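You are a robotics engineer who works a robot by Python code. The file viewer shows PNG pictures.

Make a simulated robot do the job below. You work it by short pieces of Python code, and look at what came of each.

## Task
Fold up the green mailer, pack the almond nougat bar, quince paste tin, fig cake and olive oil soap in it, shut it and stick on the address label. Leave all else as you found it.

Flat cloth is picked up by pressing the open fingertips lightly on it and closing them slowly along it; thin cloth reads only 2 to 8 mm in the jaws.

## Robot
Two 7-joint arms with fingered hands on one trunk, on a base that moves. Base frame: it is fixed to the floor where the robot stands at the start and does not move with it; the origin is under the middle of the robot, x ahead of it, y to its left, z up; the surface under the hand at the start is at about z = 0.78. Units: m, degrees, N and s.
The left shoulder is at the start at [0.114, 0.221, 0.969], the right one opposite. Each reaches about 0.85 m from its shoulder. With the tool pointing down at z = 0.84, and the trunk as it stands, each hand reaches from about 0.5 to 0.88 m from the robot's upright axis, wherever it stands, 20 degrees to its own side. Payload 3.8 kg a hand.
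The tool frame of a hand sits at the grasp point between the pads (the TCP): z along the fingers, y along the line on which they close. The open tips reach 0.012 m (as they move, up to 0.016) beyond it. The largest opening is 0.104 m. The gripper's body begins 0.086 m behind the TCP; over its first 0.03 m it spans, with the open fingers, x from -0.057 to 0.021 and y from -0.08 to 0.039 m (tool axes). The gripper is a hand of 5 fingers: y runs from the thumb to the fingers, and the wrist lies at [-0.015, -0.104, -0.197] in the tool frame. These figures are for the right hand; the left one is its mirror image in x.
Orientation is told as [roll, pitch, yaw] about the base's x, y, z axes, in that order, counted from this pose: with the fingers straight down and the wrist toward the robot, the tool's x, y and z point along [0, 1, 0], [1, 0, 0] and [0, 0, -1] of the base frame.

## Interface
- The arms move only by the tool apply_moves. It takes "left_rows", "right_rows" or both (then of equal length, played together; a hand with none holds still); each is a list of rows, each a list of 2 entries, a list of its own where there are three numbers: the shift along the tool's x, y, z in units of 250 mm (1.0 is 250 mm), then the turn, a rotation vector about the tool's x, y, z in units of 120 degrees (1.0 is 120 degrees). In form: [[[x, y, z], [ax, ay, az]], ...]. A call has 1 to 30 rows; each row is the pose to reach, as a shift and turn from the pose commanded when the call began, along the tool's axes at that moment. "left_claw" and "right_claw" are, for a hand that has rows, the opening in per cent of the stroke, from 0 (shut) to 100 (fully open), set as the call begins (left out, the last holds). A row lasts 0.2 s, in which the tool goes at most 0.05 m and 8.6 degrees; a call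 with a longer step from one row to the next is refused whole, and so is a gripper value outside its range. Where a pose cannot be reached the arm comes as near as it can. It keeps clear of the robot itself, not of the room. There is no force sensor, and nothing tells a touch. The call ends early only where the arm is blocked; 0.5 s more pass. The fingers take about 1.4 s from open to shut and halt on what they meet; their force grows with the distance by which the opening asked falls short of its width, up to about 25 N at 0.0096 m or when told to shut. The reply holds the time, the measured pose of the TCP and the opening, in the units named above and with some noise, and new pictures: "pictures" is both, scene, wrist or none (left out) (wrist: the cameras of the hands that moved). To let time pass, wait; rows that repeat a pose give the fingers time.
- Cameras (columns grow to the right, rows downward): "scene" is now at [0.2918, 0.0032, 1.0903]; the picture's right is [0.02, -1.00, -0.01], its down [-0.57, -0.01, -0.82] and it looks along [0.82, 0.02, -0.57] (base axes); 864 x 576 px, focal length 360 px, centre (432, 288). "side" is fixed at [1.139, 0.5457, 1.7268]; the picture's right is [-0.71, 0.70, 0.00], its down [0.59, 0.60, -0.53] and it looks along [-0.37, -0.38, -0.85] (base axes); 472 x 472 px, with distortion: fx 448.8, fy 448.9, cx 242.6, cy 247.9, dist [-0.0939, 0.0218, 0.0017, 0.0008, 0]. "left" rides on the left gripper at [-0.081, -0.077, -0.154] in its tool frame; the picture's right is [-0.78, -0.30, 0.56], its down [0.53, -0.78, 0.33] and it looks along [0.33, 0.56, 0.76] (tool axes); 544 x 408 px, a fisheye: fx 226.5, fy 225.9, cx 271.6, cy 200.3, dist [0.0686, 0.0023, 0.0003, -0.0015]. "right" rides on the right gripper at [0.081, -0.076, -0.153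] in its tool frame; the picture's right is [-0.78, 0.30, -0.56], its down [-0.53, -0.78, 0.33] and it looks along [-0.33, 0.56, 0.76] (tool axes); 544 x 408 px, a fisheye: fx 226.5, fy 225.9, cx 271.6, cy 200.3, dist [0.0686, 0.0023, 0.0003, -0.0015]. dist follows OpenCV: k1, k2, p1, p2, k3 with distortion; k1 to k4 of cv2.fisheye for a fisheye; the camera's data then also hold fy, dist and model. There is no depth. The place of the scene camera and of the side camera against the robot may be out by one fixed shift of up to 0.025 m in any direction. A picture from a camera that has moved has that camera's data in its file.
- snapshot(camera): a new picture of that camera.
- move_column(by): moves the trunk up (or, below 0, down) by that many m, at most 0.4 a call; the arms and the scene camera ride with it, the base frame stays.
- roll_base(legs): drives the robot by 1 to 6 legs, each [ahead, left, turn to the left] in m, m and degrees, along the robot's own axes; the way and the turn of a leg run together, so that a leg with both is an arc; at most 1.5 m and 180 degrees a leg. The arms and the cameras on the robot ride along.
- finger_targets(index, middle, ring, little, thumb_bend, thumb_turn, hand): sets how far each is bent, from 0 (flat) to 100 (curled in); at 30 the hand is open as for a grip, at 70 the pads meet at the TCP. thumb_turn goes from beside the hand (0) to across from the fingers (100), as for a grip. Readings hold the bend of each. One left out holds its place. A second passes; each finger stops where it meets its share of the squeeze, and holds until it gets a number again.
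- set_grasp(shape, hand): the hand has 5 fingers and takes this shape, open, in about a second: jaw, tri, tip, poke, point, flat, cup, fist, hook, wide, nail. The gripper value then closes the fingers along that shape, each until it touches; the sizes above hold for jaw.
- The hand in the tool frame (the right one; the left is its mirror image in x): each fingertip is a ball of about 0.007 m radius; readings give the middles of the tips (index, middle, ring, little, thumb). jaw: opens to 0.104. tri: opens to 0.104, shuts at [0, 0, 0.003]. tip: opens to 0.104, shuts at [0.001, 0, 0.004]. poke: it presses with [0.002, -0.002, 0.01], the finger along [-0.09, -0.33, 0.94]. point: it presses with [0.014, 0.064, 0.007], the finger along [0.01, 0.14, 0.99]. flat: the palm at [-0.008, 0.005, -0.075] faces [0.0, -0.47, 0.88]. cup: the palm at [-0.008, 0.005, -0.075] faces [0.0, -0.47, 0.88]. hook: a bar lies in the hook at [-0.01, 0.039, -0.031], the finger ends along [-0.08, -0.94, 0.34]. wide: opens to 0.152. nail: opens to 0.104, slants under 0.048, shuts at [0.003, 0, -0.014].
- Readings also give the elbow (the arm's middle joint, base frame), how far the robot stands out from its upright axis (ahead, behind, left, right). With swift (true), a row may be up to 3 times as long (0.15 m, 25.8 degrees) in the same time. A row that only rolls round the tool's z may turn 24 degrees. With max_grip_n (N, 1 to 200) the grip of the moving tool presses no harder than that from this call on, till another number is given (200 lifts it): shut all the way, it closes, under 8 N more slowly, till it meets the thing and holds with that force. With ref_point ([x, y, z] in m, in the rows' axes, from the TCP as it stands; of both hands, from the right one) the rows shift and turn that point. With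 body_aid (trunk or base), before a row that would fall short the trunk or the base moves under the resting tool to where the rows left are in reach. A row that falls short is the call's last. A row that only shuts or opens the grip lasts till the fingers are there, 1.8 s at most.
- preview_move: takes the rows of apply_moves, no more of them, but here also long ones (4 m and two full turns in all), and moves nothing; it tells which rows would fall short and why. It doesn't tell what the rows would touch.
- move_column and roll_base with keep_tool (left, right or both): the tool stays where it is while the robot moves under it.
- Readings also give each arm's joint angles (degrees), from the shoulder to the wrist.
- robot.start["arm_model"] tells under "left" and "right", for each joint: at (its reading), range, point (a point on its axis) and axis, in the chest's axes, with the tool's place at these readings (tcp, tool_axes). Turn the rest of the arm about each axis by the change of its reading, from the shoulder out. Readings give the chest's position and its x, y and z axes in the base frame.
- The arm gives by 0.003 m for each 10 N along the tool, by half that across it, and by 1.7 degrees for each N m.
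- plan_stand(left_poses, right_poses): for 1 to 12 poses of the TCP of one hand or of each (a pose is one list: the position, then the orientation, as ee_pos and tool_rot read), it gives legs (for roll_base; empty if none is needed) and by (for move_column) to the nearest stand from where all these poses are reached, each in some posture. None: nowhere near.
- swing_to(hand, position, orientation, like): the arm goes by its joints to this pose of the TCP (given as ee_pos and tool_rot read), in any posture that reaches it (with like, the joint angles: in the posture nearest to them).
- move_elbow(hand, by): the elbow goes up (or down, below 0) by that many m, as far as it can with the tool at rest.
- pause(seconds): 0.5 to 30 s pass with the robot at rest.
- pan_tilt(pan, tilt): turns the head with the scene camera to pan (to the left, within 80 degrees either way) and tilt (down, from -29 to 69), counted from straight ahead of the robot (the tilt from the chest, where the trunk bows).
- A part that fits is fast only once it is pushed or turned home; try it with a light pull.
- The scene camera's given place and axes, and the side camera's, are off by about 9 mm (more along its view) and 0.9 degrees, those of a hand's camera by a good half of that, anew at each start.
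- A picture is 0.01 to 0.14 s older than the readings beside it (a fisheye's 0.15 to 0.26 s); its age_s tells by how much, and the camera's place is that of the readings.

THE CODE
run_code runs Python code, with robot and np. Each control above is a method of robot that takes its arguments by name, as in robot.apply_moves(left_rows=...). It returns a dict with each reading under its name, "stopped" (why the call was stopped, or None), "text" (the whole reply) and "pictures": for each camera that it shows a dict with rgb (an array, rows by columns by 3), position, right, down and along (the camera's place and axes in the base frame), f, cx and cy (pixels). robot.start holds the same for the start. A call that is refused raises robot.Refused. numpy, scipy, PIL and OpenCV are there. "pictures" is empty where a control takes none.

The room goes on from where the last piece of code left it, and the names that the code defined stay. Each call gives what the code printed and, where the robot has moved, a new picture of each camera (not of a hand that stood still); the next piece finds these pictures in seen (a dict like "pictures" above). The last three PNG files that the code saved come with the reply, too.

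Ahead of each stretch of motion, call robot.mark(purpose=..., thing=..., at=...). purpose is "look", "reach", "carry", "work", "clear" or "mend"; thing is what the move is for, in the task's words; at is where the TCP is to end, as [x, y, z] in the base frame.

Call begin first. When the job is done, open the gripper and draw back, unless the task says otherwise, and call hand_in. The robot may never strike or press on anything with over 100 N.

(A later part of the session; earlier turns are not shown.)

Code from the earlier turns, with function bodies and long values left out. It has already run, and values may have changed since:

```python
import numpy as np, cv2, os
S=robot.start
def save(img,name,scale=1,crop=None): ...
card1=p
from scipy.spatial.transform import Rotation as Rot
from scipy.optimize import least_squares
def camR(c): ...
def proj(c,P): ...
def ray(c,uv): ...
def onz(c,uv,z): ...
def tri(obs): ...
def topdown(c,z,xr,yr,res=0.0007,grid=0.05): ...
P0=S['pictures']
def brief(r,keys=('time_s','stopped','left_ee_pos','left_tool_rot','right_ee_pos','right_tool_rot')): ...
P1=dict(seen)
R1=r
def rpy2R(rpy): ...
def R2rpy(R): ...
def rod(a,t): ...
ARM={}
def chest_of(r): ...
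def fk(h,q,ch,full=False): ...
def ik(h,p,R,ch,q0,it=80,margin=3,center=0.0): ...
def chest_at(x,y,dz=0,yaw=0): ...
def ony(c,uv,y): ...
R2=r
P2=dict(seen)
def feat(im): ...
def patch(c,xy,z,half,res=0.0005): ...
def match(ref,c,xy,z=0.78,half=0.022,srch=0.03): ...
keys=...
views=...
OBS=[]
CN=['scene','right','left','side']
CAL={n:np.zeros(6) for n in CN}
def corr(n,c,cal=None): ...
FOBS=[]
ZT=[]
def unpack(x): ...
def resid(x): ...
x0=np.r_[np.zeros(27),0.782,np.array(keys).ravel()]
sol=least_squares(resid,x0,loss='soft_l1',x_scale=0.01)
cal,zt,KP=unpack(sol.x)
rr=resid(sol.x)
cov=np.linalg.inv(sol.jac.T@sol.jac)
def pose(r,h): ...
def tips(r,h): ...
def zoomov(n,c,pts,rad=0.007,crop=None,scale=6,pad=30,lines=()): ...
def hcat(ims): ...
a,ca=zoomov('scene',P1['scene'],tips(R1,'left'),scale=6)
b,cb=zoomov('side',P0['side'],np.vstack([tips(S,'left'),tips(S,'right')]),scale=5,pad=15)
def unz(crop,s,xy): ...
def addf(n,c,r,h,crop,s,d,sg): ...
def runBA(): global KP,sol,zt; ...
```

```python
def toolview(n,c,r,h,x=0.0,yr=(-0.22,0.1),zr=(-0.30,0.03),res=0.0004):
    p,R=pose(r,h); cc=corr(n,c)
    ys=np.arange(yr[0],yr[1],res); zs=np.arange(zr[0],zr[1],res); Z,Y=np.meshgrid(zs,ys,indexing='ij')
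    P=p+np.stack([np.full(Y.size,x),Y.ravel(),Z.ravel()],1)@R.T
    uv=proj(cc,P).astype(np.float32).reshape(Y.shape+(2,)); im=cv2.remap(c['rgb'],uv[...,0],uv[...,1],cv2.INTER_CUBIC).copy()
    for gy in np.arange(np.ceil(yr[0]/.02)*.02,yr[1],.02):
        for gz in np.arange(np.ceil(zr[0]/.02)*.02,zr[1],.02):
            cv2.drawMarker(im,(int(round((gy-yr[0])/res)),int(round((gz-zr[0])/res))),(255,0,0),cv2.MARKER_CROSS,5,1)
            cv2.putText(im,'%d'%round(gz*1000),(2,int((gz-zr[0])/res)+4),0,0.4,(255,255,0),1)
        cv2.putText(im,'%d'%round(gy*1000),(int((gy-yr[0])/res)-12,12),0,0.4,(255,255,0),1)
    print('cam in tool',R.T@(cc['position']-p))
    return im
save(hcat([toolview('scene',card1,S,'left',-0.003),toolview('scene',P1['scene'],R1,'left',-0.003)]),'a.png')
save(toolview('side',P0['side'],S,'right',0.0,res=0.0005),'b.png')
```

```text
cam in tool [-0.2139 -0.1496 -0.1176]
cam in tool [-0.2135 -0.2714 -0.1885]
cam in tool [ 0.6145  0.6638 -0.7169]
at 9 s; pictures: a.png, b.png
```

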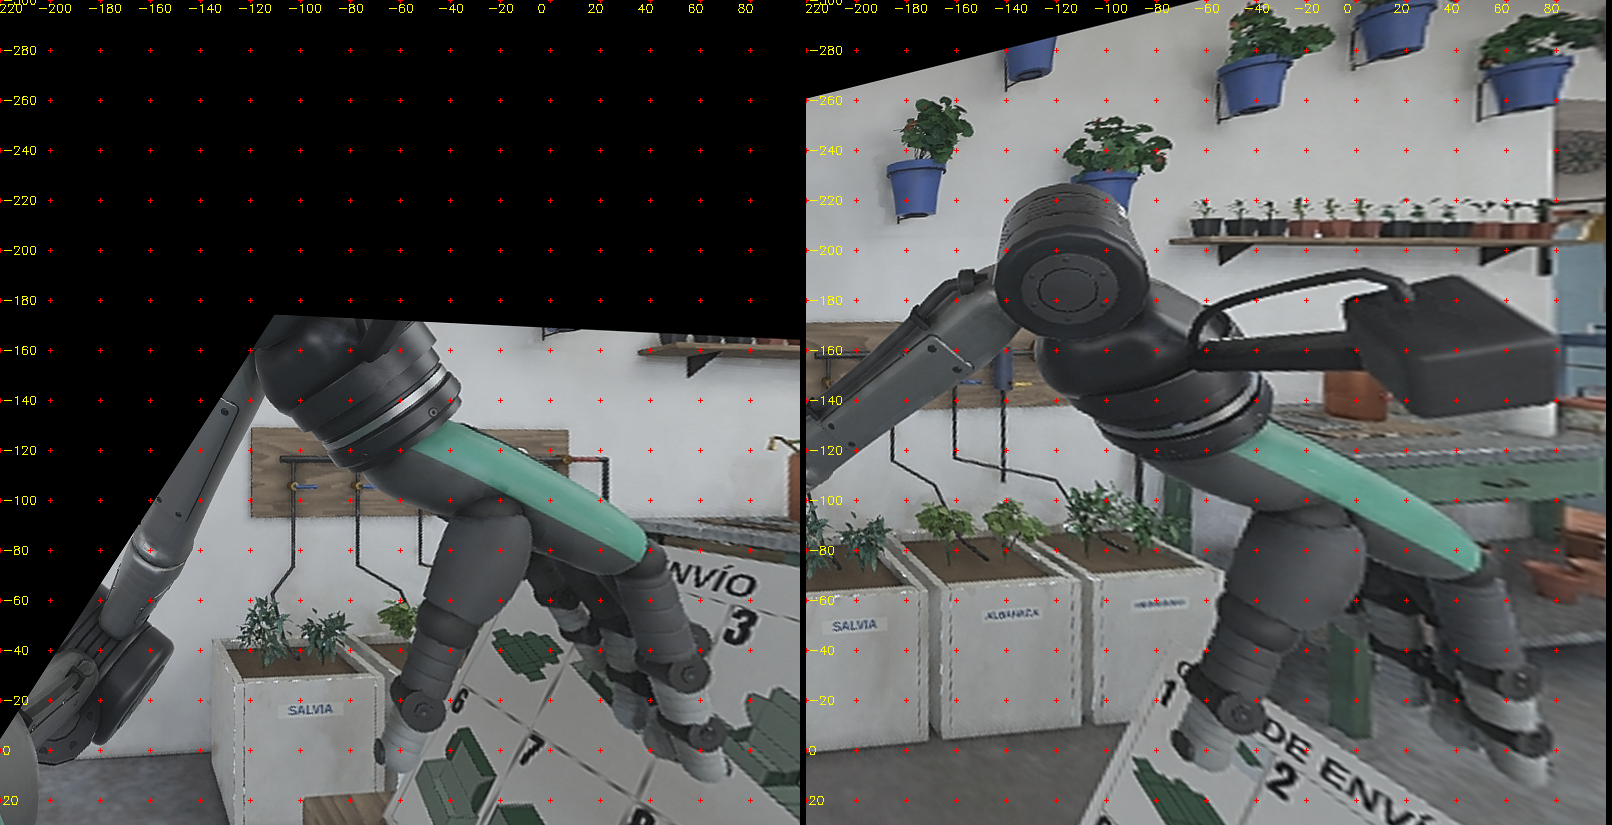

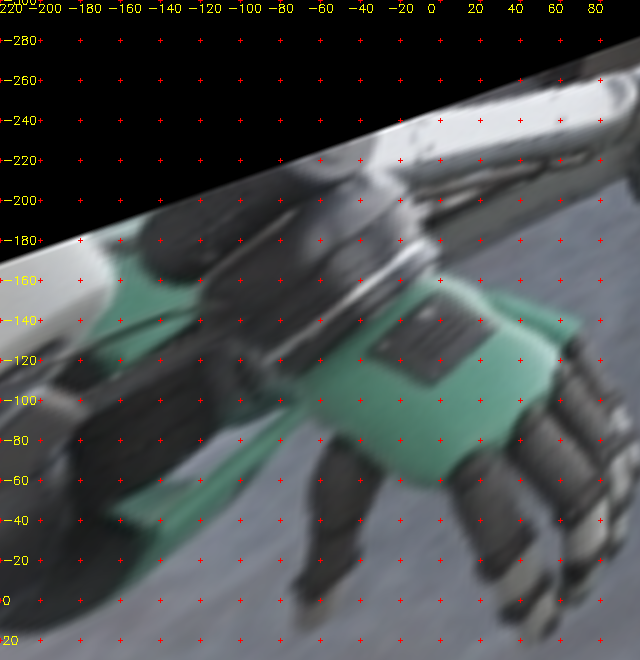

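```python
from scipy.spatial.transform import Slerp
from scipy.interpolate import PchipInterpolator
LAST=R2; CMD={h:pose(R2,h) for h in('left','right')}
def sync(h=None):
    for k in ([h] if h else ['left','right']): CMD[k]=pose(LAST,k)
def rang(Ra,Rb): return np.degrees(np.linalg.norm(Rot.from_matrix(Ra.T@Rb).as_rotvec()))
def P_(p,rpy): return (np.array(p,float),rpy2R(rpy))
def path(keys,step=0.035,astep=7.0,smooth=True,ease=True,n=None):
    ps=np.array([k[0] for k in keys]); Rs=Rot.from_matrix([k[1] for k in keys])
    d=[max(np.linalg.norm(ps[i+1]-ps[i])/step,rang(keys[i][1],keys[i+1][1])/astep,1e-3) for i in range(len(keys)-1)]
    s=np.r_[0,np.cumsum(d)]; sl=Slerp(s,Rs)
    f=PchipInterpolator(s,ps) if smooth and len(keys)>2 else (lambda t:np.stack([np.interp(t,s,ps[:,j]) for j in range(3)],1))
    N=n or max(1,int(np.ceil(s[-1]*(1.15 if ease else 1))))
    while True:
        u=np.arange(1,N+1)/N
        if ease and N>3: u=u-0.45*np.sin(2*np.pi*u)/(2*np.pi)*0.6
        t=np.clip(u*s[-1],0,s[-1]); out=list(zip(f(t),sl(t).as_matrix())); al=[keys[0]]+out
        if all(np.linalg.norm(al[i+1][0]-al[i][0])<0.048 and rang(al[i][1],al[i+1][1])<8.4 for i in range(N)): return out
        N+=1
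def rows(base,ps): return [[(base[1].T@(p-base[0])/0.25).tolist(),(Rot.from_matrix(base[1].T@R).as_rotvec()/np.radians(120)).tolist()] for p,R in ps]
def padp(L,Rr):
    if L and Rr:
        n=max(len(L),len(Rr)); L=L+[L[-1]]*(n-len(L)); Rr=Rr+[Rr[-1]]*(n-len(Rr))
    return L,Rr
def status(r=None):
    r=r or LAST
    for h in('left','right'):
        p,R=pose(r,h); print(h,p,r[h+'_tool_rot'],'err mm',np.round((p-CMD[h][0])*1000,1),'%.1fdeg'%rang(R,CMD[h][1]),'w',r[h+'_grip_width'],r[h+'_shape'],'q',np.round(r[h+'_joint angles']))
    print('t',r['time_s'],'stopped',r['stopped'])
def go(L=None,Rr=None,lc=None,rc=None,quiet=False,**kw):
    global LAST
    L,Rr=padp(L,Rr); n=len(L or Rr); k=int(np.ceil(n/30)); sz=int(np.ceil(n/k))
    for i in range(0,n,sz):
        a=dict(kw)
        if L: a['left_rows']=rows(CMD['left'],L[i:i+sz])
        if Rr: a['right_rows']=rows(CMD['right'],Rr[i:i+sz])
        if lc is not None and i==0: a['left_claw']=lc
        if rc is not None and i==0: a['right_claw']=rc
        r=robot.apply_moves(**a); LAST=r
        if L: CMD['left']=L[i:i+sz][-1]
        if Rr: CMD['right']=Rr[i:i+sz][-1]
        extra=[l for l in r['text'].split('\n') if not l.startswith(('time_s','left_','right_','trunk travel','robot x','stands out','chest ','head pan'))]
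        if extra: print('NOTE',extra)
        if r['stopped']: print('STOPPED',r['stopped']); status(); return False
    if not quiet: status()
    return True
def prev(L=None,Rr=None):
    L,Rr=padp(L,Rr); a={}
    def sub(x):
        if len(x)<=30: return x
        return [x[int(round(i))] for i in np.linspace(0,len(x)-1,30)]
    if L: a['left_rows']=rows(CMD['left'],sub(L))
    if Rr: a['right_rows']=rows(CMD['right'],sub(Rr))
    r=robot.preview_move(**a); print('\n'.join(l for l in r['text'].split('\n') if not l.startswith(('time_s','left_','right_','trunk travel','robot x','stands out','chest ','head pan')))); return r
def simq(h,ps,q0=None,ch=None,show=True):
    q=np.array(q0 if q0 is not None else LAST[h+'_joint angles']); ch=ch or chest_of(LAST); Q=[]; w=(0,0)
    for p,R in ps:
        q,ep,er=ik(h,p,R,ch,q,it=30,margin=1); Q.append(q); w=max(w,(ep,er))
    Q=np.array(Q)
    if show: print(h,'worst %.4f %.1f'%w,'min',np.round(Q.min(0)),'max',np.round(Q.max(0)),'end',np.round(q))
    return Q
def act(f,**k):
    global LAST
    LAST=f(**k); return LAST
# ---- box model: frame u=+X, v=+Y at floor centre
BOX=dict(x=0.7025,y=-0.259,yaw=-0.15); ZB=0.782; ZTAB=0.781
ANG=dict(F=0,B=0,FL=0,FR=0,BL=0,BR=0,L=0,R=0,L2=0,R2=0,lid=0,WL=0,WR=0,T=0)
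def H_(pt,ax,deg):
    R=rod(np.array(ax,float),np.radians(deg)); T=np.eye(4); T[:3,:3]=R; T[:3,3]=np.array(pt)-R@np.array(pt); return T
def frames(A=None,B=None):
    A={**ANG,**(A or {})}; B={**BOX,**(B or {})}; T0=H_([0,0,0],[0,0,1],B['yaw']); T0[:3,3]=[B['x'],B['y'],ZB+B.get('dz',0)]
    T={'base':T0}; T['F']=T0@H_([-.079,0,0],[0,1,0],A['F']); T['B']=T0@H_([.079,0,0],[0,-1,0],A['B'])
    T['lid']=T['B']@H_([.1615,0,0],[0,-1,0],A['lid']); T['T']=T['lid']@H_([.3135,0,0],[0,-1,0],A['T'])
    for s,k in((1,'L'),(-1,'R')):
        T['F'+k]=T['F']@H_([0,s*.1205,0],[s,0,0],A['F'+k]); T['B'+k]=T['B']@H_([0,s*.1205,0],[s,0,0],A['B'+k])
        T['W'+k]=T['lid']@H_([0,s*.1115,0],[s,0,0],A['W'+k]); T[k]=T0@H_([0,s*.1235,0],[s,0,0],A[k])
        a1=A.get(k+'1',A[k+'2']/2); T[k+'1']=T[k]@H_([0,s*.2065,0],[s,0,0],a1); T[k+'2']=T[k+'1']@H_([0,s*.2125,0],[s,0,0],A[k+'2']-a1)
    return T
OUT={'base':[(-.079,-.1235),(.079,-.1235),(.079,.1235),(-.079,.1235)],'F':[(-.079,-.1205),(-.1625,-.1205),(-.1625,.1205),(-.079,.1205)],'B':[(.079,-.1205),(.1615,-.1205),(.1615,.1205),(.079,.1205)],'lid':[(.1615,-.1115),(.3135,-.1115),(.3135,.1115),(.1615,.1115)],'T':[(.3135,-.107),(.378,-.107),(.3915,-.094),(.3915,.094),(.378,.107),(.3135,.107)]}
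for s,k in((1,'L'),(-1,'R')):
    OUT['F'+k]=[(-.083,s*.1205),(-.083,s*.195),(-.1455,s*.195),(-.157,s*.170),(-.160,s*.1205)]
    OUT['B'+k]=[(.083,s*.1205),(.083,s*.195),(.1425,s*.195),(.155,s*.170),(.158,s*.1205)]
    OUT['W'+k]=[(.163,s*.1115),(.167,s*.128),(.18,s*.148),(.228,s*.186),(.281,s*.186),(.308,s*.1115)]
    OUT[k]=[(-.080,s*.1235),(.080,s*.1235),(.080,s*.2065),(-.080,s*.2065)]
    OUT[k+'2']=[(-.076,s*.2125),(.076,s*.2125),(.074,s*.294),(-.074,s*.294)]
def bp(name,u,v,w=0,A=None,B=None): return (frames(A,B)[name]@np.array([u,v,w,1.]))[:3]
def outlines(A=None,B=None,names=None):
    T=frames(A,B); return [np.array([(T[k]@np.array([u,v,0.0008,1]))[:3] for u,v in o+o[:1]]) for k,o in OUT.items() if names is None or k in names]
def ov(n,c,A=None,B=None,crop=None,scale=3,pts=None,names=None,lines=None):
    L=outlines(A,B,names) if lines is None else lines
    if crop is None:
        uv=proj(corr(n,c),np.vstack(L)); H,W=c['rgb'].shape[:2]
        crop=(int(max(0,uv[:,0].min()-20)),int(max(0,uv[:,1].min()-20)),int(min(W,uv[:,0].max()+20)),int(min(H,uv[:,1].max()+20)))
    im,_=zoomov(n,c,np.array(pts) if pts is not None else np.array([[0,0,-50.]]),crop=crop,scale=scale,lines=L); print(n,'crop',crop,'scale',scale); return im
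save(ov('scene',P2['scene'],scale=4),'a.png')
L=path([CMD['left'],P_([0.66,-0.09,1.08],[0,0,-45]),P_([0.705,-0.205,0.83],[0,0,-90])])
Rr=path([CMD['right'],P_([0.555,-0.33,0.85],[0,-15,0])],n=len(L))
print(len(L),len(Rr)); QL=simq('left',L); QR=simq('right',Rr); prev(L,Rr)
print(fk('left',QL[-1],chest_of(LAST),True)[2]); print(fk('right',QR[-1],chest_of(LAST),True)[2])
c=corr
print('card TR',tri([(corr('scene',P0['scene']),(284,112)),(corr('side',P0['side']),(287.7,167.7)),(corr('left',P0['left']),(80+605/3,47/3)),(corr('scene',card1),(653,96)),(corr('scene',P2['scene']),(64,174))]))
print('card BR',tri([(corr('scene',P0['scene']),(312,429)),(corr('scene',card1),(619,434)),(corr('scene',P2['scene']),(169,384))]))
```

```text
scene crop (241, 111, 627, 367) scale 4
17 17
left worst 0.0000 0.0 min [  49.   26.  -49.   77.   76. -104.  -59.] max [ 61.  68. -16. 126.  78. -74.  38.] end [ 49.  26. -49.  77.  78. -74. -59.]
right worst 0.0001 0.0 min [  80.   20. -142.  110. -163.   86. -111.] max [ 107.   47.  -70.  141. -108.  101.  -41.] end [ 106.   20. -142.  136. -163.   86.  -41.]
every row is in reach
left fingertips at the last pose, as now bent (base frame): [[0.699, -0.263, 0.826], [0.716, -0.264, 0.825], [0.733, -0.265, 0.829], [0.748, -0.263, 0.848], [0.705, -0.146, 0.827]]
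right fingertips at the last pose, as now bent (base frame): [[0.611, -0.323, 0.862], [0.613, -0.34, 0.862], [0.612, -0.357, 0.865], [0.605, -0.372, 0.883], [0.498, -0.329, 0.833]]
[[ 0.2327 -0.1073  1.202 ]
 [ 0.2326 -0.0383  1.202 ]
 [ 0.2879 -0.0003  1.1455]
 [ 0.4374  0.0682  1.0206]
 [ 0.537   0.0257  1.0091]
 [ 0.72   -0.1006  1.0272]
 [ 0.72   -0.1336  0.9833]]
[[ 0.2327 -0.4114  1.2019]
 [ 0.2327 -0.4805  1.2019]
 [ 0.3134 -0.5104  1.2182]
 [ 0.5124 -0.5632  1.2345]
 [ 0.4954 -0.4898  1.1558]
 [ 0.403  -0.345   1.0136]
 [ 0.4464 -0.3451  0.9797]]
card TR (array([0.6316, 0.1498, 1.0447]), [array([-1.9,  0.5]), array([-1.7, -0.2]), array([-0.2, -0.1]), array([0.6, 0. ]), array([-2.2,  0.9])])
card BR (array([0.4805, 0.1317, 0.7879]), [array([-0.7, -1. ]), array([0.3, 0.9]), array([0.3, 0.1])])
at 9 s; pictures: scene, side, a.png
```

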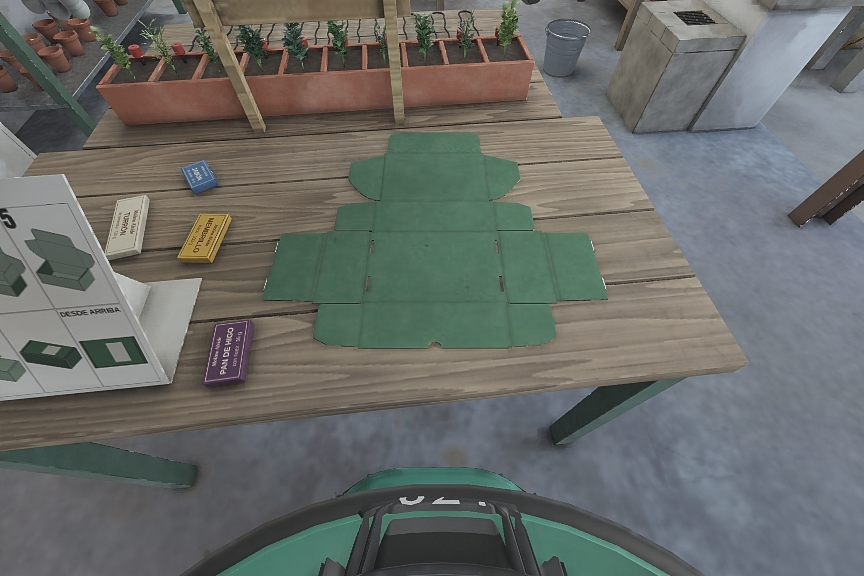

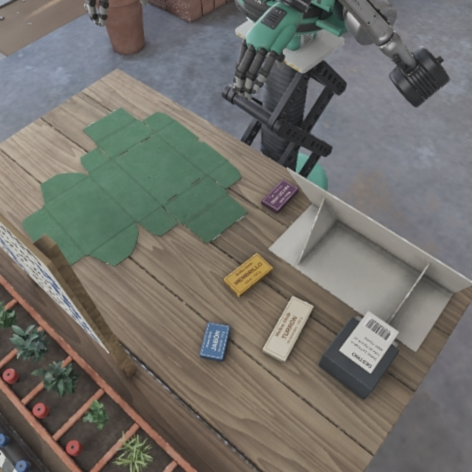

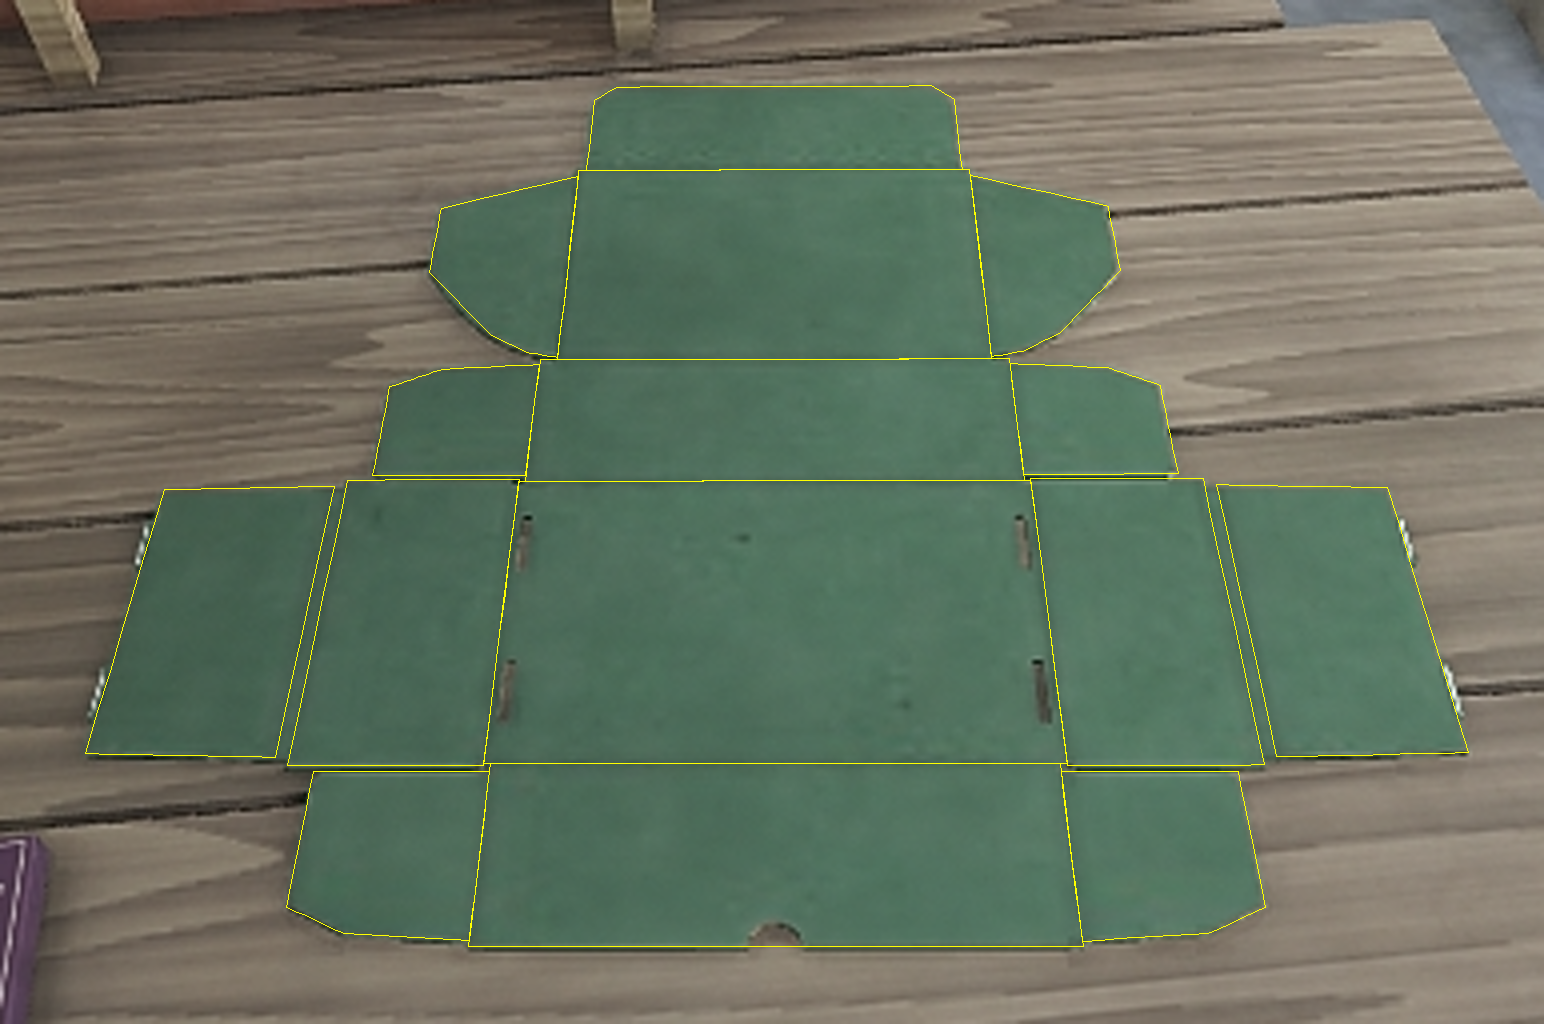

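```python
rng=np.random.default_rng(0)
def margin(h,q): a=ARM[h]['rng']; return np.minimum(q-a[:,0],a[:,1]-q).min()
def sols(h,p,R,ch=None,N=60,show=8,branch=True):
    ch=ch or chest_of(LAST); a=ARM[h]['rng']; out=[]
    for i in range(N):
        q0=rng.uniform(a[:,0]*0.8,a[:,1]*0.8); q0[3]=rng.uniform(40,130)
        q,ep,er=ik(h,np.array(p,float),R,ch,q0,it=60)
        if ep<1e-3 and er<0.5: out.append((margin(h,q),q,fk(h,q,ch,True)[2][3]))
    out.sort(key=lambda t:-t[0])
    for m,q,e in out[:show]: print('   m %.0f'%m,np.round(q),'elbow',np.round(e,2))
    if not out: print('   none')
    return out
for p,rpy in [([0.555,-0.33,0.85],[0,-15,0]),([0.555,-0.33,0.79],[0,-20,0]),([0.59,-0.33,0.85],[0,30,0]),([0.7,-0.53,0.79],[0,-20,90]),([0.7,-0.53,0.79],[0,0,-90]),([0.86,-0.42,0.79],[0,0,0])]:
    print(p,rpy); sols('right',p,rpy2R(rpy),N=80)
```

```text
[0.555, -0.33, 0.85] [0, -15, 0]
   m 8 [  90.   35. -129.  136.    8.  -90.  121.] elbow [ 0.48 -0.63  1.16]
   m 8 [  66.   45. -108.  136.   -3.  -91.  102.] elbow [ 0.43 -0.67  1.09]
   m 8 [  58.   46. -100.  136.   -6.  -90.   97.] elbow [ 0.41 -0.67  1.06]
   m 8 [-32. -13. -26. 136. -34. -52.  10.] elbow [ 0.08 -0.4   0.96]
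   m 8 [-29.  -6. -27. 136. -34. -56.  17.] elbow [ 0.09 -0.44  0.95]
   m 8 [ 19.  42. -65. 136. -19. -85.  72.] elbow [ 0.3  -0.66  0.98]
   m 8 [-24.   3. -30. 136. -34. -61.  26.] elbow [ 0.11 -0.48  0.93]
   m 8 [  96.   31. -133.  136.   11.  -89.  127.] elbow [ 0.5  -0.61  1.19]
[0.555, -0.33, 0.79] [0, -20, 0]
   m 18 [  -6.   32.  -49.  126.  141.   65. -114.] elbow [ 0.2  -0.62  0.94]
   m 18 [  -2.   35.  -53.  126.  142.   67. -110.] elbow [ 0.22 -0.63  0.95]
   m 18 [ -31.   -1.  -25.  126.  139.   40. -149.] elbow [ 0.08 -0.46  0.95]
   m 18 [  63.   40. -116.  126.  -16.  -89.  111.] elbow [ 0.43 -0.65  1.06]
   m 18 [  10.   40.  -64.  126.  146.   73. -102.] elbow [ 0.27 -0.65  0.96]
   m 18 [  53.   43. -107.  126.  -20.  -87.  104.] elbow [ 0.4  -0.66  1.04]
   m 18 [  50.   44. -104.  126.  -21.  -86.  102.] elbow [ 0.39 -0.66  1.03]
   m 18 [  55.   43. -108.  126.  -20.  -87.  105.] elbow [ 0.41 -0.66  1.04]
[0.59, -0.33, 0.85] [0, 30, 0]
   m 35 [  83.   39.  -98.  109. -111.   76. -106.] elbow [ 0.47 -0.64  1.15]
   m 35 [  87.   38. -103.  109. -109.   74. -105.] elbow [ 0.48 -0.64  1.16]
   m 35 [ 81.  39. -96. 109.  68. -77.  73.] elbow [ 0.47 -0.64  1.14]
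   m 34 [  96.   36. -113.  109. -104.   67. -103.] elbow [ 0.49 -0.63  1.19]
   m 29 [ 101.   34. -118.  109. -101.   63. -102.] elbow [ 0.49 -0.62  1.21]
   m 28 [  67.   39.  -80.  109. -120.   87. -111.] elbow [ 0.45 -0.64  1.09]
   m 27 [ 65.  38. -78. 109.  59. -88.  68.] elbow [ 0.45 -0.64  1.08]
   m 27 [ 64.  38. -77. 109.  58. -88.  68.] elbow [ 0.45 -0.64  1.08]
[0.7, -0.53, 0.79] [0, -20, 90]
   m 43 [  72.   47. -102.   49.  -21.   72.   63.] elbow [ 0.43 -0.67  1.11]
   m 43 [  72.   47. -102.   49.  -21.   72.   63.] elbow [ 0.43 -0.67  1.11]
   m 41 [ 66.  47. -89.  49. -30.  74.  66.] elbow [ 0.43 -0.67  1.1 ]
   m 38 [ 58.  46. -71.  49. -44.  77.  71.] elbow [ 0.42 -0.67  1.08]
   m 38 [ 57.  46. -70.  49. -45.  77.  71.] elbow [ 0.42 -0.67  1.07]
   m 36 [  76.   46. -111.   49.  -14.   71.   60.] elbow [ 0.44 -0.67  1.12]
   m 35 [  53.   45.  -61.   49.  129.  -79. -107.] elbow [ 0.41 -0.67  1.06]
   m 34 [ 51.  44. -55.  49. -56.  81.  74.] elbow [ 0.41 -0.66  1.06]
[0.7, -0.53, 0.79] [0, 0, -90]
   m 27 [  89.   34. -118.   83. -114.   88.  -32.] elbow [ 0.49 -0.62  1.16]
   m 27 [  90.   33. -120.   83. -112.   87.  -32.] elbow [ 0.49 -0.62  1.17]
   m 18 [  96.   30. -129.   83. -106.   83.  -30.] elbow [ 0.5  -0.61  1.19]
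   m 13 [ 25.  -8.  -1.  83. 135. 102. -96.] elbow [ 0.36 -0.44  0.94]
   m 12 [  65.   38.  -83.   83. -137.  103.  -43.] elbow [ 0.45 -0.64  1.08]
   m 12 [  25.   -6.   -3.   83.  -42. -103.   85.] elbow [ 0.36 -0.45  0.94]
   m 11 [  63.   38.  -81.   83.   41. -104.  136.] elbow [ 0.45 -0.64  1.08]
   m 11 [  25.   -4.   -4.   83.  -41. -104.   86.] elbow [ 0.36 -0.46  0.94]
[0.86, -0.42, 0.79] [0, 0, 0]
   m 49 [ 65.  26. -75.  60.  40. -48.  45.] elbow [ 0.47 -0.58  1.07]
   m 49 [ 65.  26. -75.  60.  40. -48.  45.] elbow [ 0.47 -0.58  1.07]
   m 49 [ 63.  26. -72.  60.  39. -49.  44.] elbow [ 0.47 -0.58  1.07]
   m 48 [ 61.  25. -67.  60.  36. -50.  42.] elbow [ 0.47 -0.58  1.06]
   m 47 [ 59.  24. -63.  60.  34. -51.  40.] elbow [ 0.46 -0.58  1.05]
   m 47 [ 58.  24. -62.  60.  33. -51.  39.] elbow [ 0.46 -0.58  1.05]
   m 46 [ 57.  23. -59.  60.  32. -52.  38.] elbow [ 0.46 -0.57  1.04]
   m 45 [ 55.  22. -55.  60.  29. -53.  36.] elbow [ 0.46 -0.57  1.03]
at 9 s; pictures: none, as the robot has not moved
```

```python
robot.mark(purpose="reach",thing="green mailer's front wall",at=[0.555,-0.33,0.83])
r=act(robot.set_grasp,shape='nail',hand='right'); print(r['right_fingertips'],r['right_bend'])
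L=path([CMD['left'],P_([0.66,-0.09,1.08],[0,0,-45]),P_([0.705,-0.205,0.81],[0,0,-90])])
Rr=path([CMD['right'],P_([0.555,-0.33,0.83],[0,-12,0])],n=len(L))
go(L,Rr,rc=42); print(LAST['right_fingertips'],LAST['right_bend'],LAST['right_elbow'],LAST['left_elbow'],LAST['chest position'])
```

```text
[[0.0007, 0.0581, 0.0019], [-0.0089, -0.0037, -0.0453], [-0.0246, -0.0078, -0.0537], [-0.0369, -0.0087, -0.0571], [0.0008, -0.0596, 0.0011]] [30.0, 92.0, 94.0, 93.0, 30.0, 97.0]
NOTE ["left joints allow a turn about the tool's z of: [70.0, -180.0]", "right joints allow a turn about the tool's z of: [310.0, 0.0]"]
left [ 0.7057 -0.2072  0.8068] [0.3, -0.1, -90.2] err mm [ 0.7 -2.2 -3.2] 0.4deg w 0.1037 jaw q [ 48.  25. -50.  76.  78. -72. -60.]
right [ 0.5553 -0.331   0.8296] [-0.1, -11.8, 0.2] err mm [ 0.3 -1.  -0.4] 0.3deg w 0.0443 nail q [ 103.   23. -140.  134. -164.   83.  -44.]
t 13.9 stopped None
[[0.0005, 0.0286, -0.014], [-0.0088, -0.004, -0.047], [-0.0242, -0.0075, -0.0552], [-0.0358, -0.0092, -0.0625], [0.0008, -0.0306, -0.0151]] [62.0, 93.0, 95.0, 96.0, 40.0, 100.0] [0.5091, -0.5782, 1.2134] [0.4355, 0.0683, 1.0158] [0.194, -0.2597, 1.204]
at 14 s; pictures: scene, right, left, side
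```

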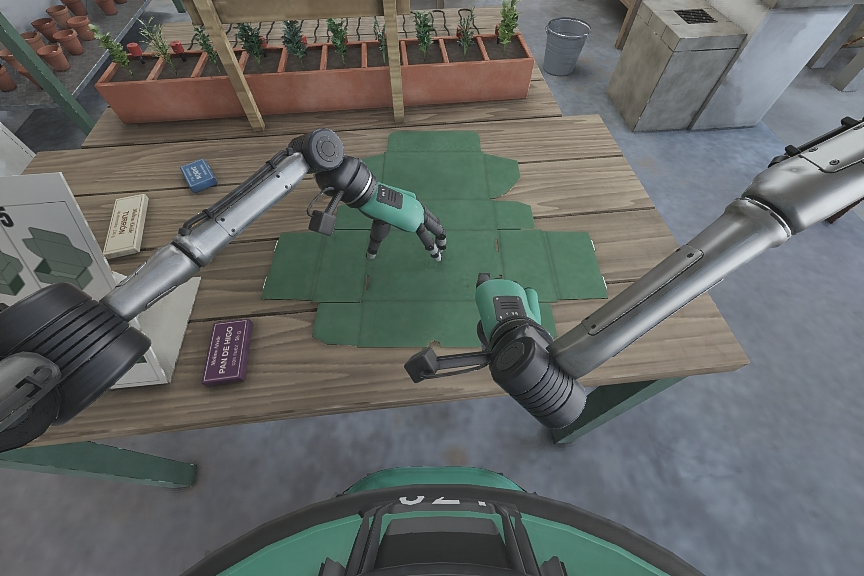

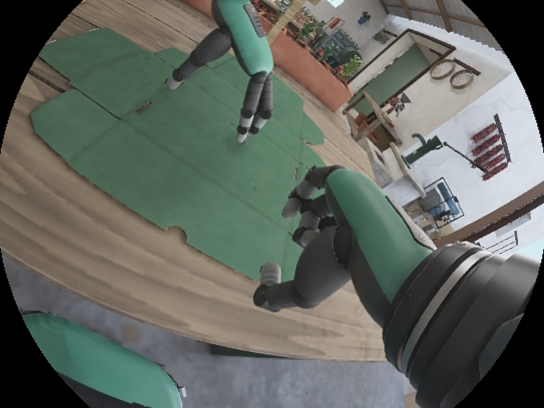

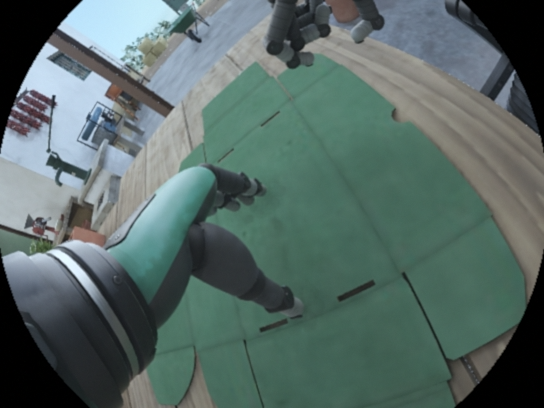

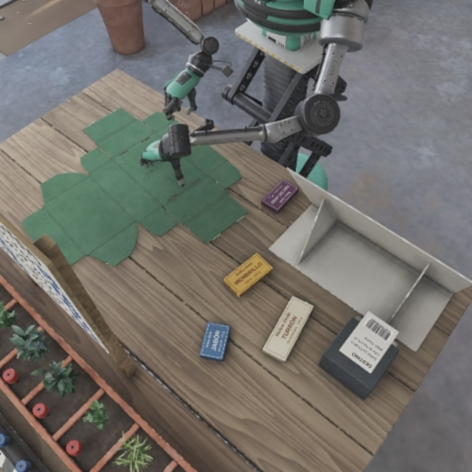

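```python
sync(); P3={k:robot.snapshot(camera=k)['pictures'][k] for k in('scene','left','right','side')}; R3=LAST
a,ca=zoomov('right',P3['right'],tips(R3,'right')[[0,4]],scale=7,crop=(235,155,365,325)); b,cb=zoomov('left',P3['left'],tips(R3,'right')[[0,4]],scale=7,crop=(255,0,400,80))
save(hcat([a,b]),'a.png')
save(hcat([ov('right',P3['right'],crop=(0,0,400,330),scale=2,pts=tips(R3,'left')),ov('left',P3['left'],crop=(140,0,544,408),scale=2)]),'b.png')
a,ca=zoomov('scene',P3['scene'],tips(R3,'left'),scale=7); b,cb=zoomov('side',P3['side'],np.vstack([tips(R3,'right'),tips(R3,'left')]),scale=7,pad=15); print(ca,cb)
save(hcat([a,b]),'c.png')
```

```text
right crop (0, 0, 400, 330) scale 2
left crop (140, 0, 544, 408) scale 2
(340, 197, 468, 286) (125, 78, 202, 198)
at 14 s; pictures: a.png, b.png, c.png
```

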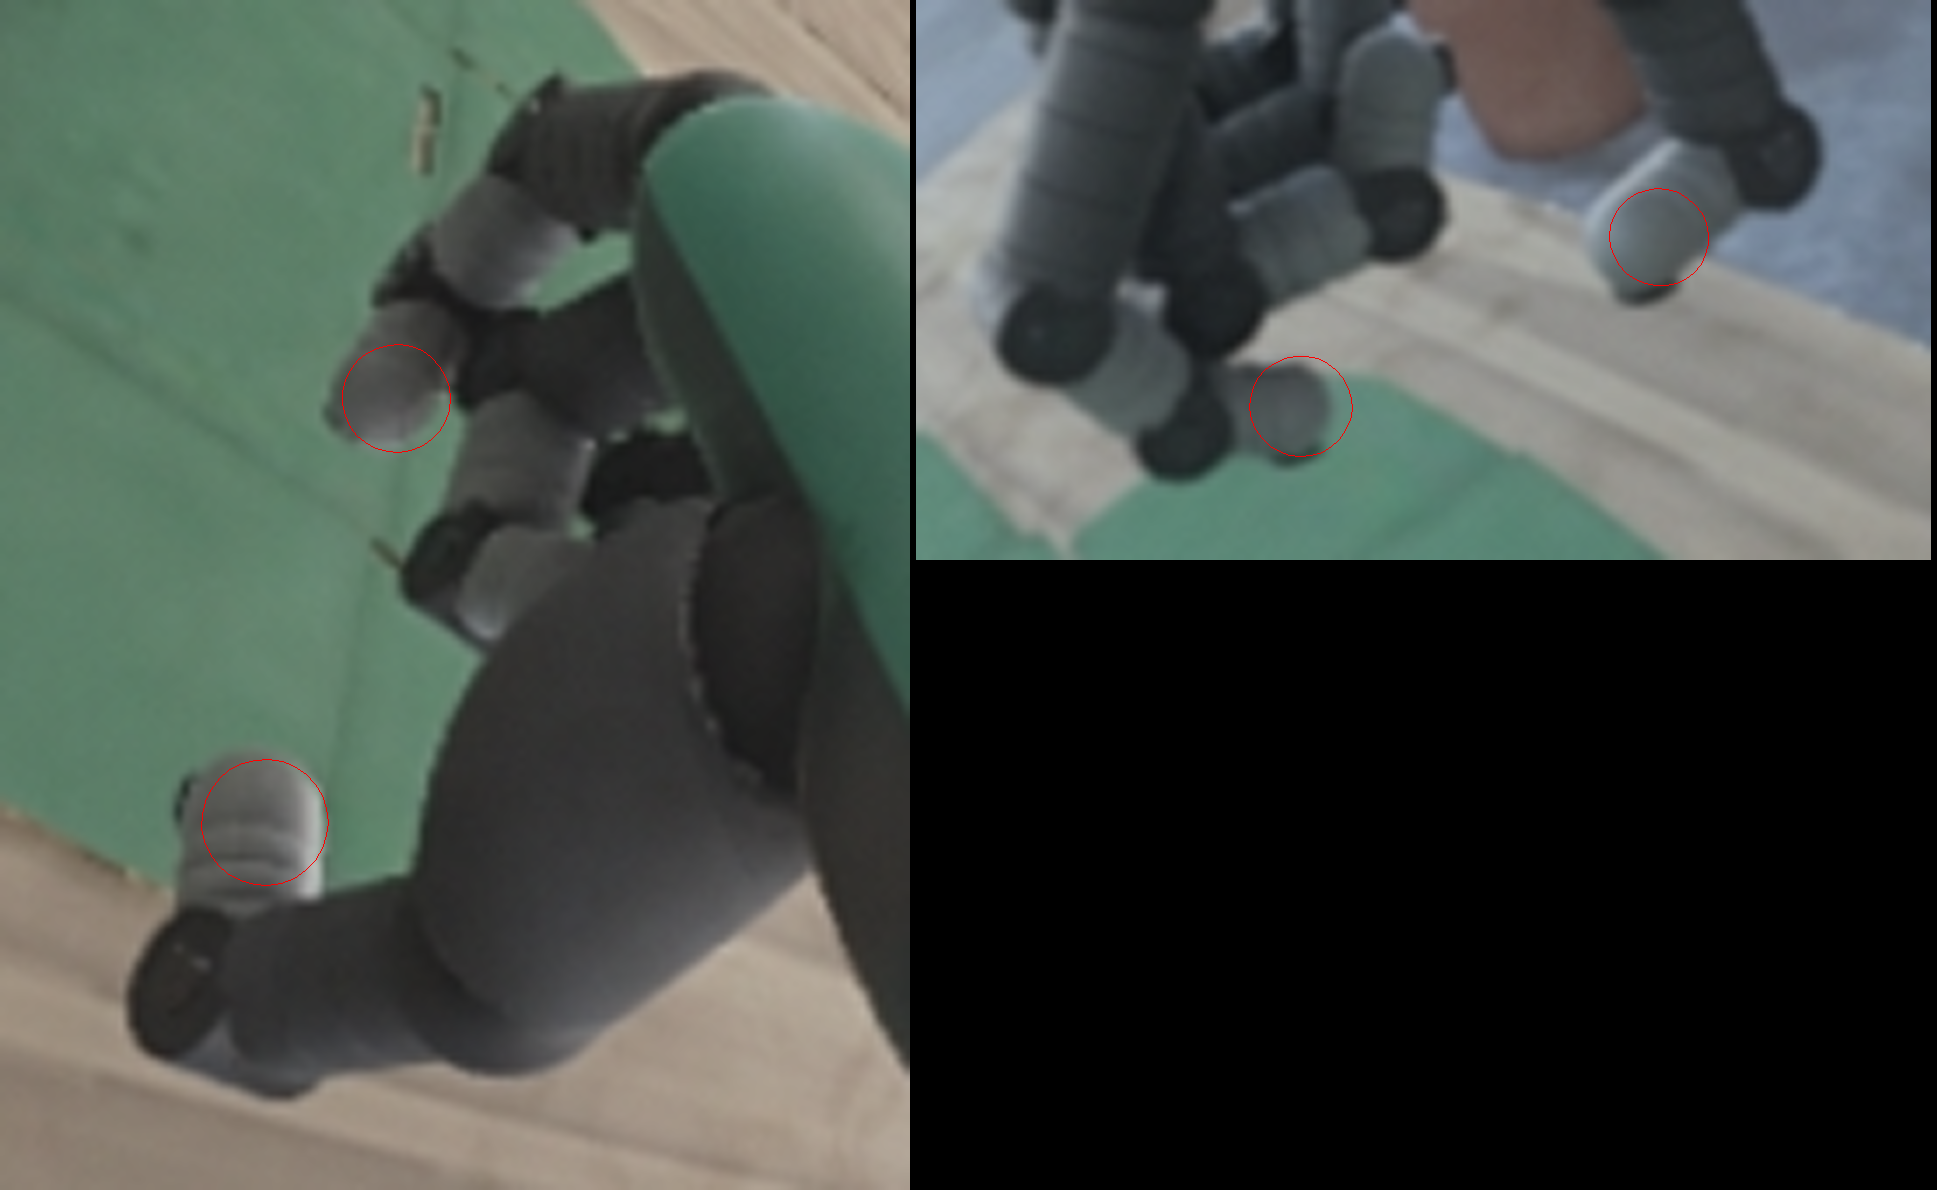

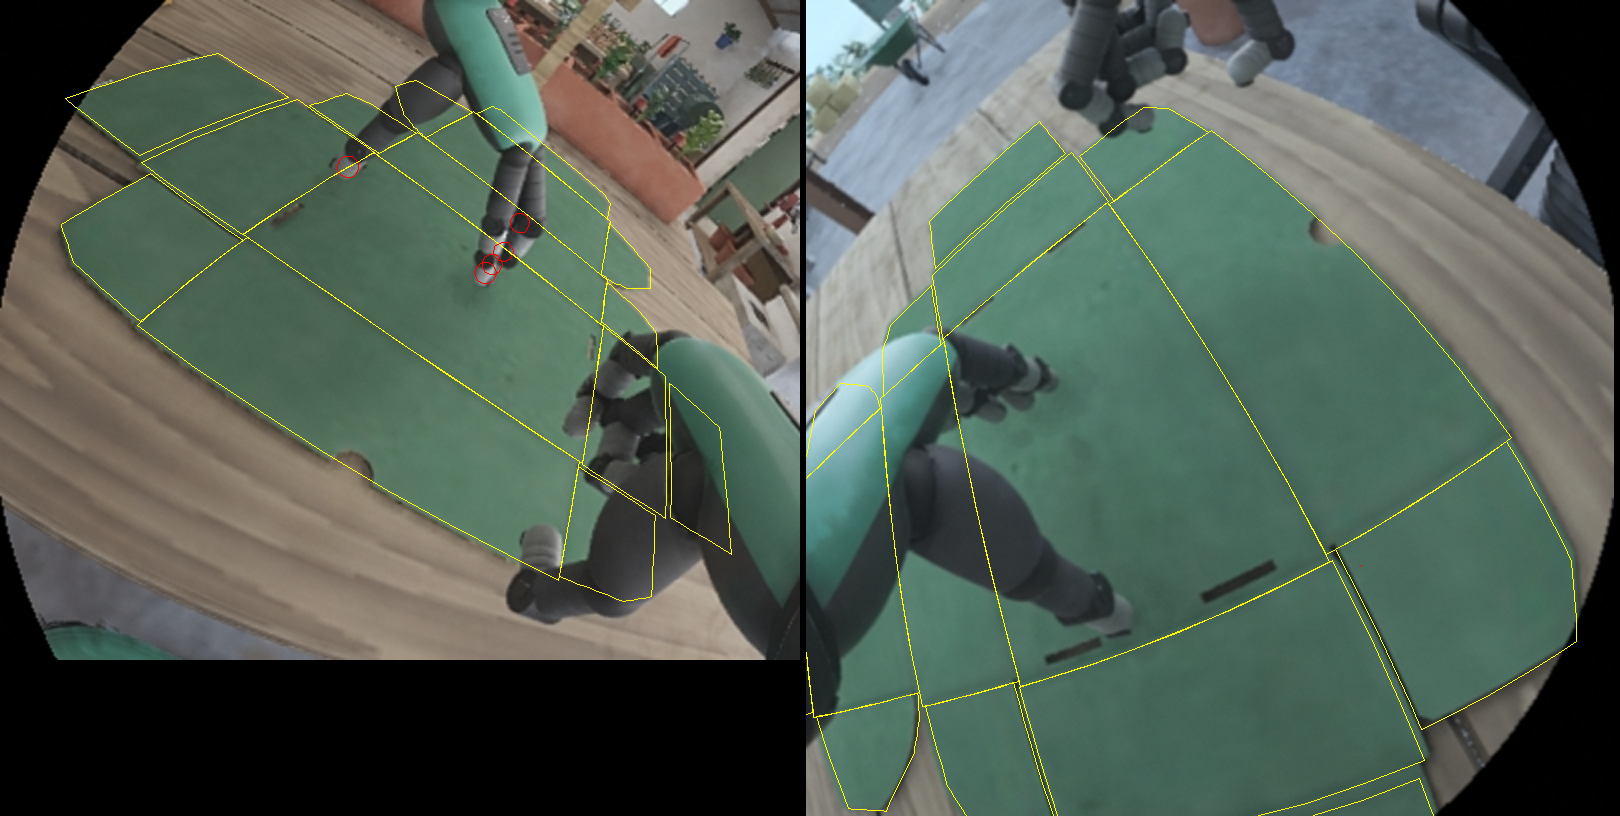

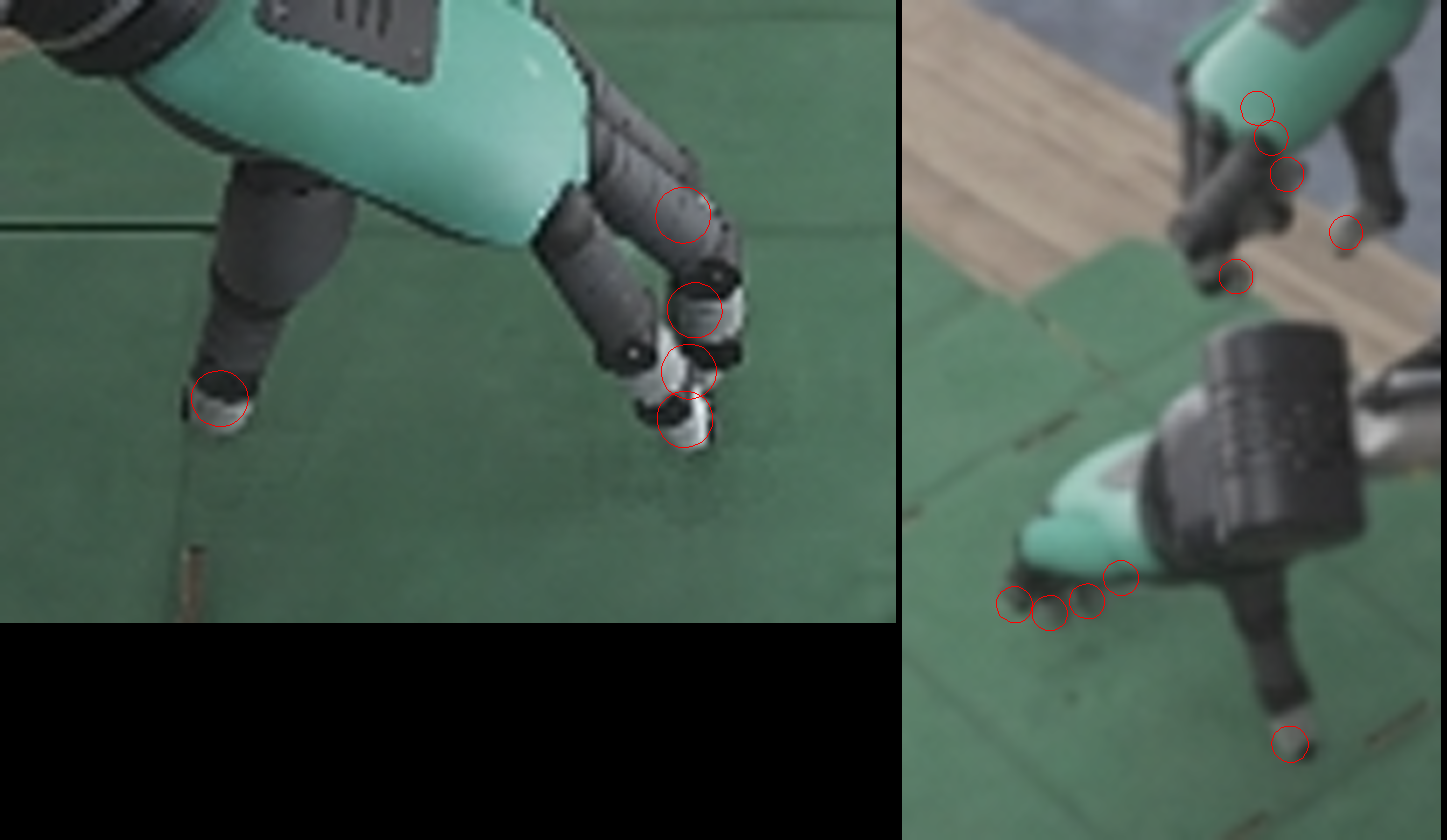

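```python
def avgsnap(n,k=4):
    cs=[robot.snapshot(camera=n)['pictures'][n] for _ in range(k)]; c=dict(cs[-1]); c['rgb']=np.mean([x['rgb'] for x in cs],0).astype(np.uint8); return c
cl=avgsnap('left'); cr=avgsnap('right')
def tv2(n,c,r,h,x,yr,zr,res=0.0001,g=0.01):
    p,R=pose(r,h); cc=corr(n,c)
    ys=np.arange(yr[0],yr[1],res); zs=np.arange(zr[0],zr[1],res); Z,Y=np.meshgrid(zs,ys,indexing='ij')
    P=p+np.stack([np.full(Y.size,x),Y.ravel(),Z.ravel()],1)@R.T
    uv=proj(cc,P).astype(np.float32).reshape(Y.shape+(2,)); im=cv2.remap(c['rgb'],uv[...,0],uv[...,1],cv2.INTER_CUBIC)
    im=(255*(im/255.)**0.7).astype(np.uint8).copy()
    for gy in np.arange(np.ceil(yr[0]/g)*g,yr[1],g):
        for gz in np.arange(np.ceil(zr[0]/g)*g,zr[1],g):
            cv2.drawMarker(im,(int(round((gy-yr[0])/res)),int(round((gz-zr[0])/res))),(255,0,0),cv2.MARKER_CROSS,5,1)
            cv2.putText(im,'%d'%round(gz*1000),(2,int((gz-zr[0])/res)+4),0,0.4,(255,255,0),1)
        cv2.putText(im,'%d'%round(gy*1000),(int((gy-yr[0])/res)-12,12),0,0.4,(255,255,0),1)
    print('cam in tool',R.T@(cc['position']-p)); return im
save(tv2('left',cl,R3,'right',0.0007,(-0.075,0.075),(-0.07,0.01)),'a.png')
save(tv2('right',cr,R3,'right',0.0007,(-0.075,0.075),(-0.07,0.01)),'b.png')
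```

```text
cam in tool [ 0.2021  0.0893 -0.1259]
cam in tool [ 0.088  -0.0825 -0.1628]
at 14 s; pictures: a.png, b.png
```

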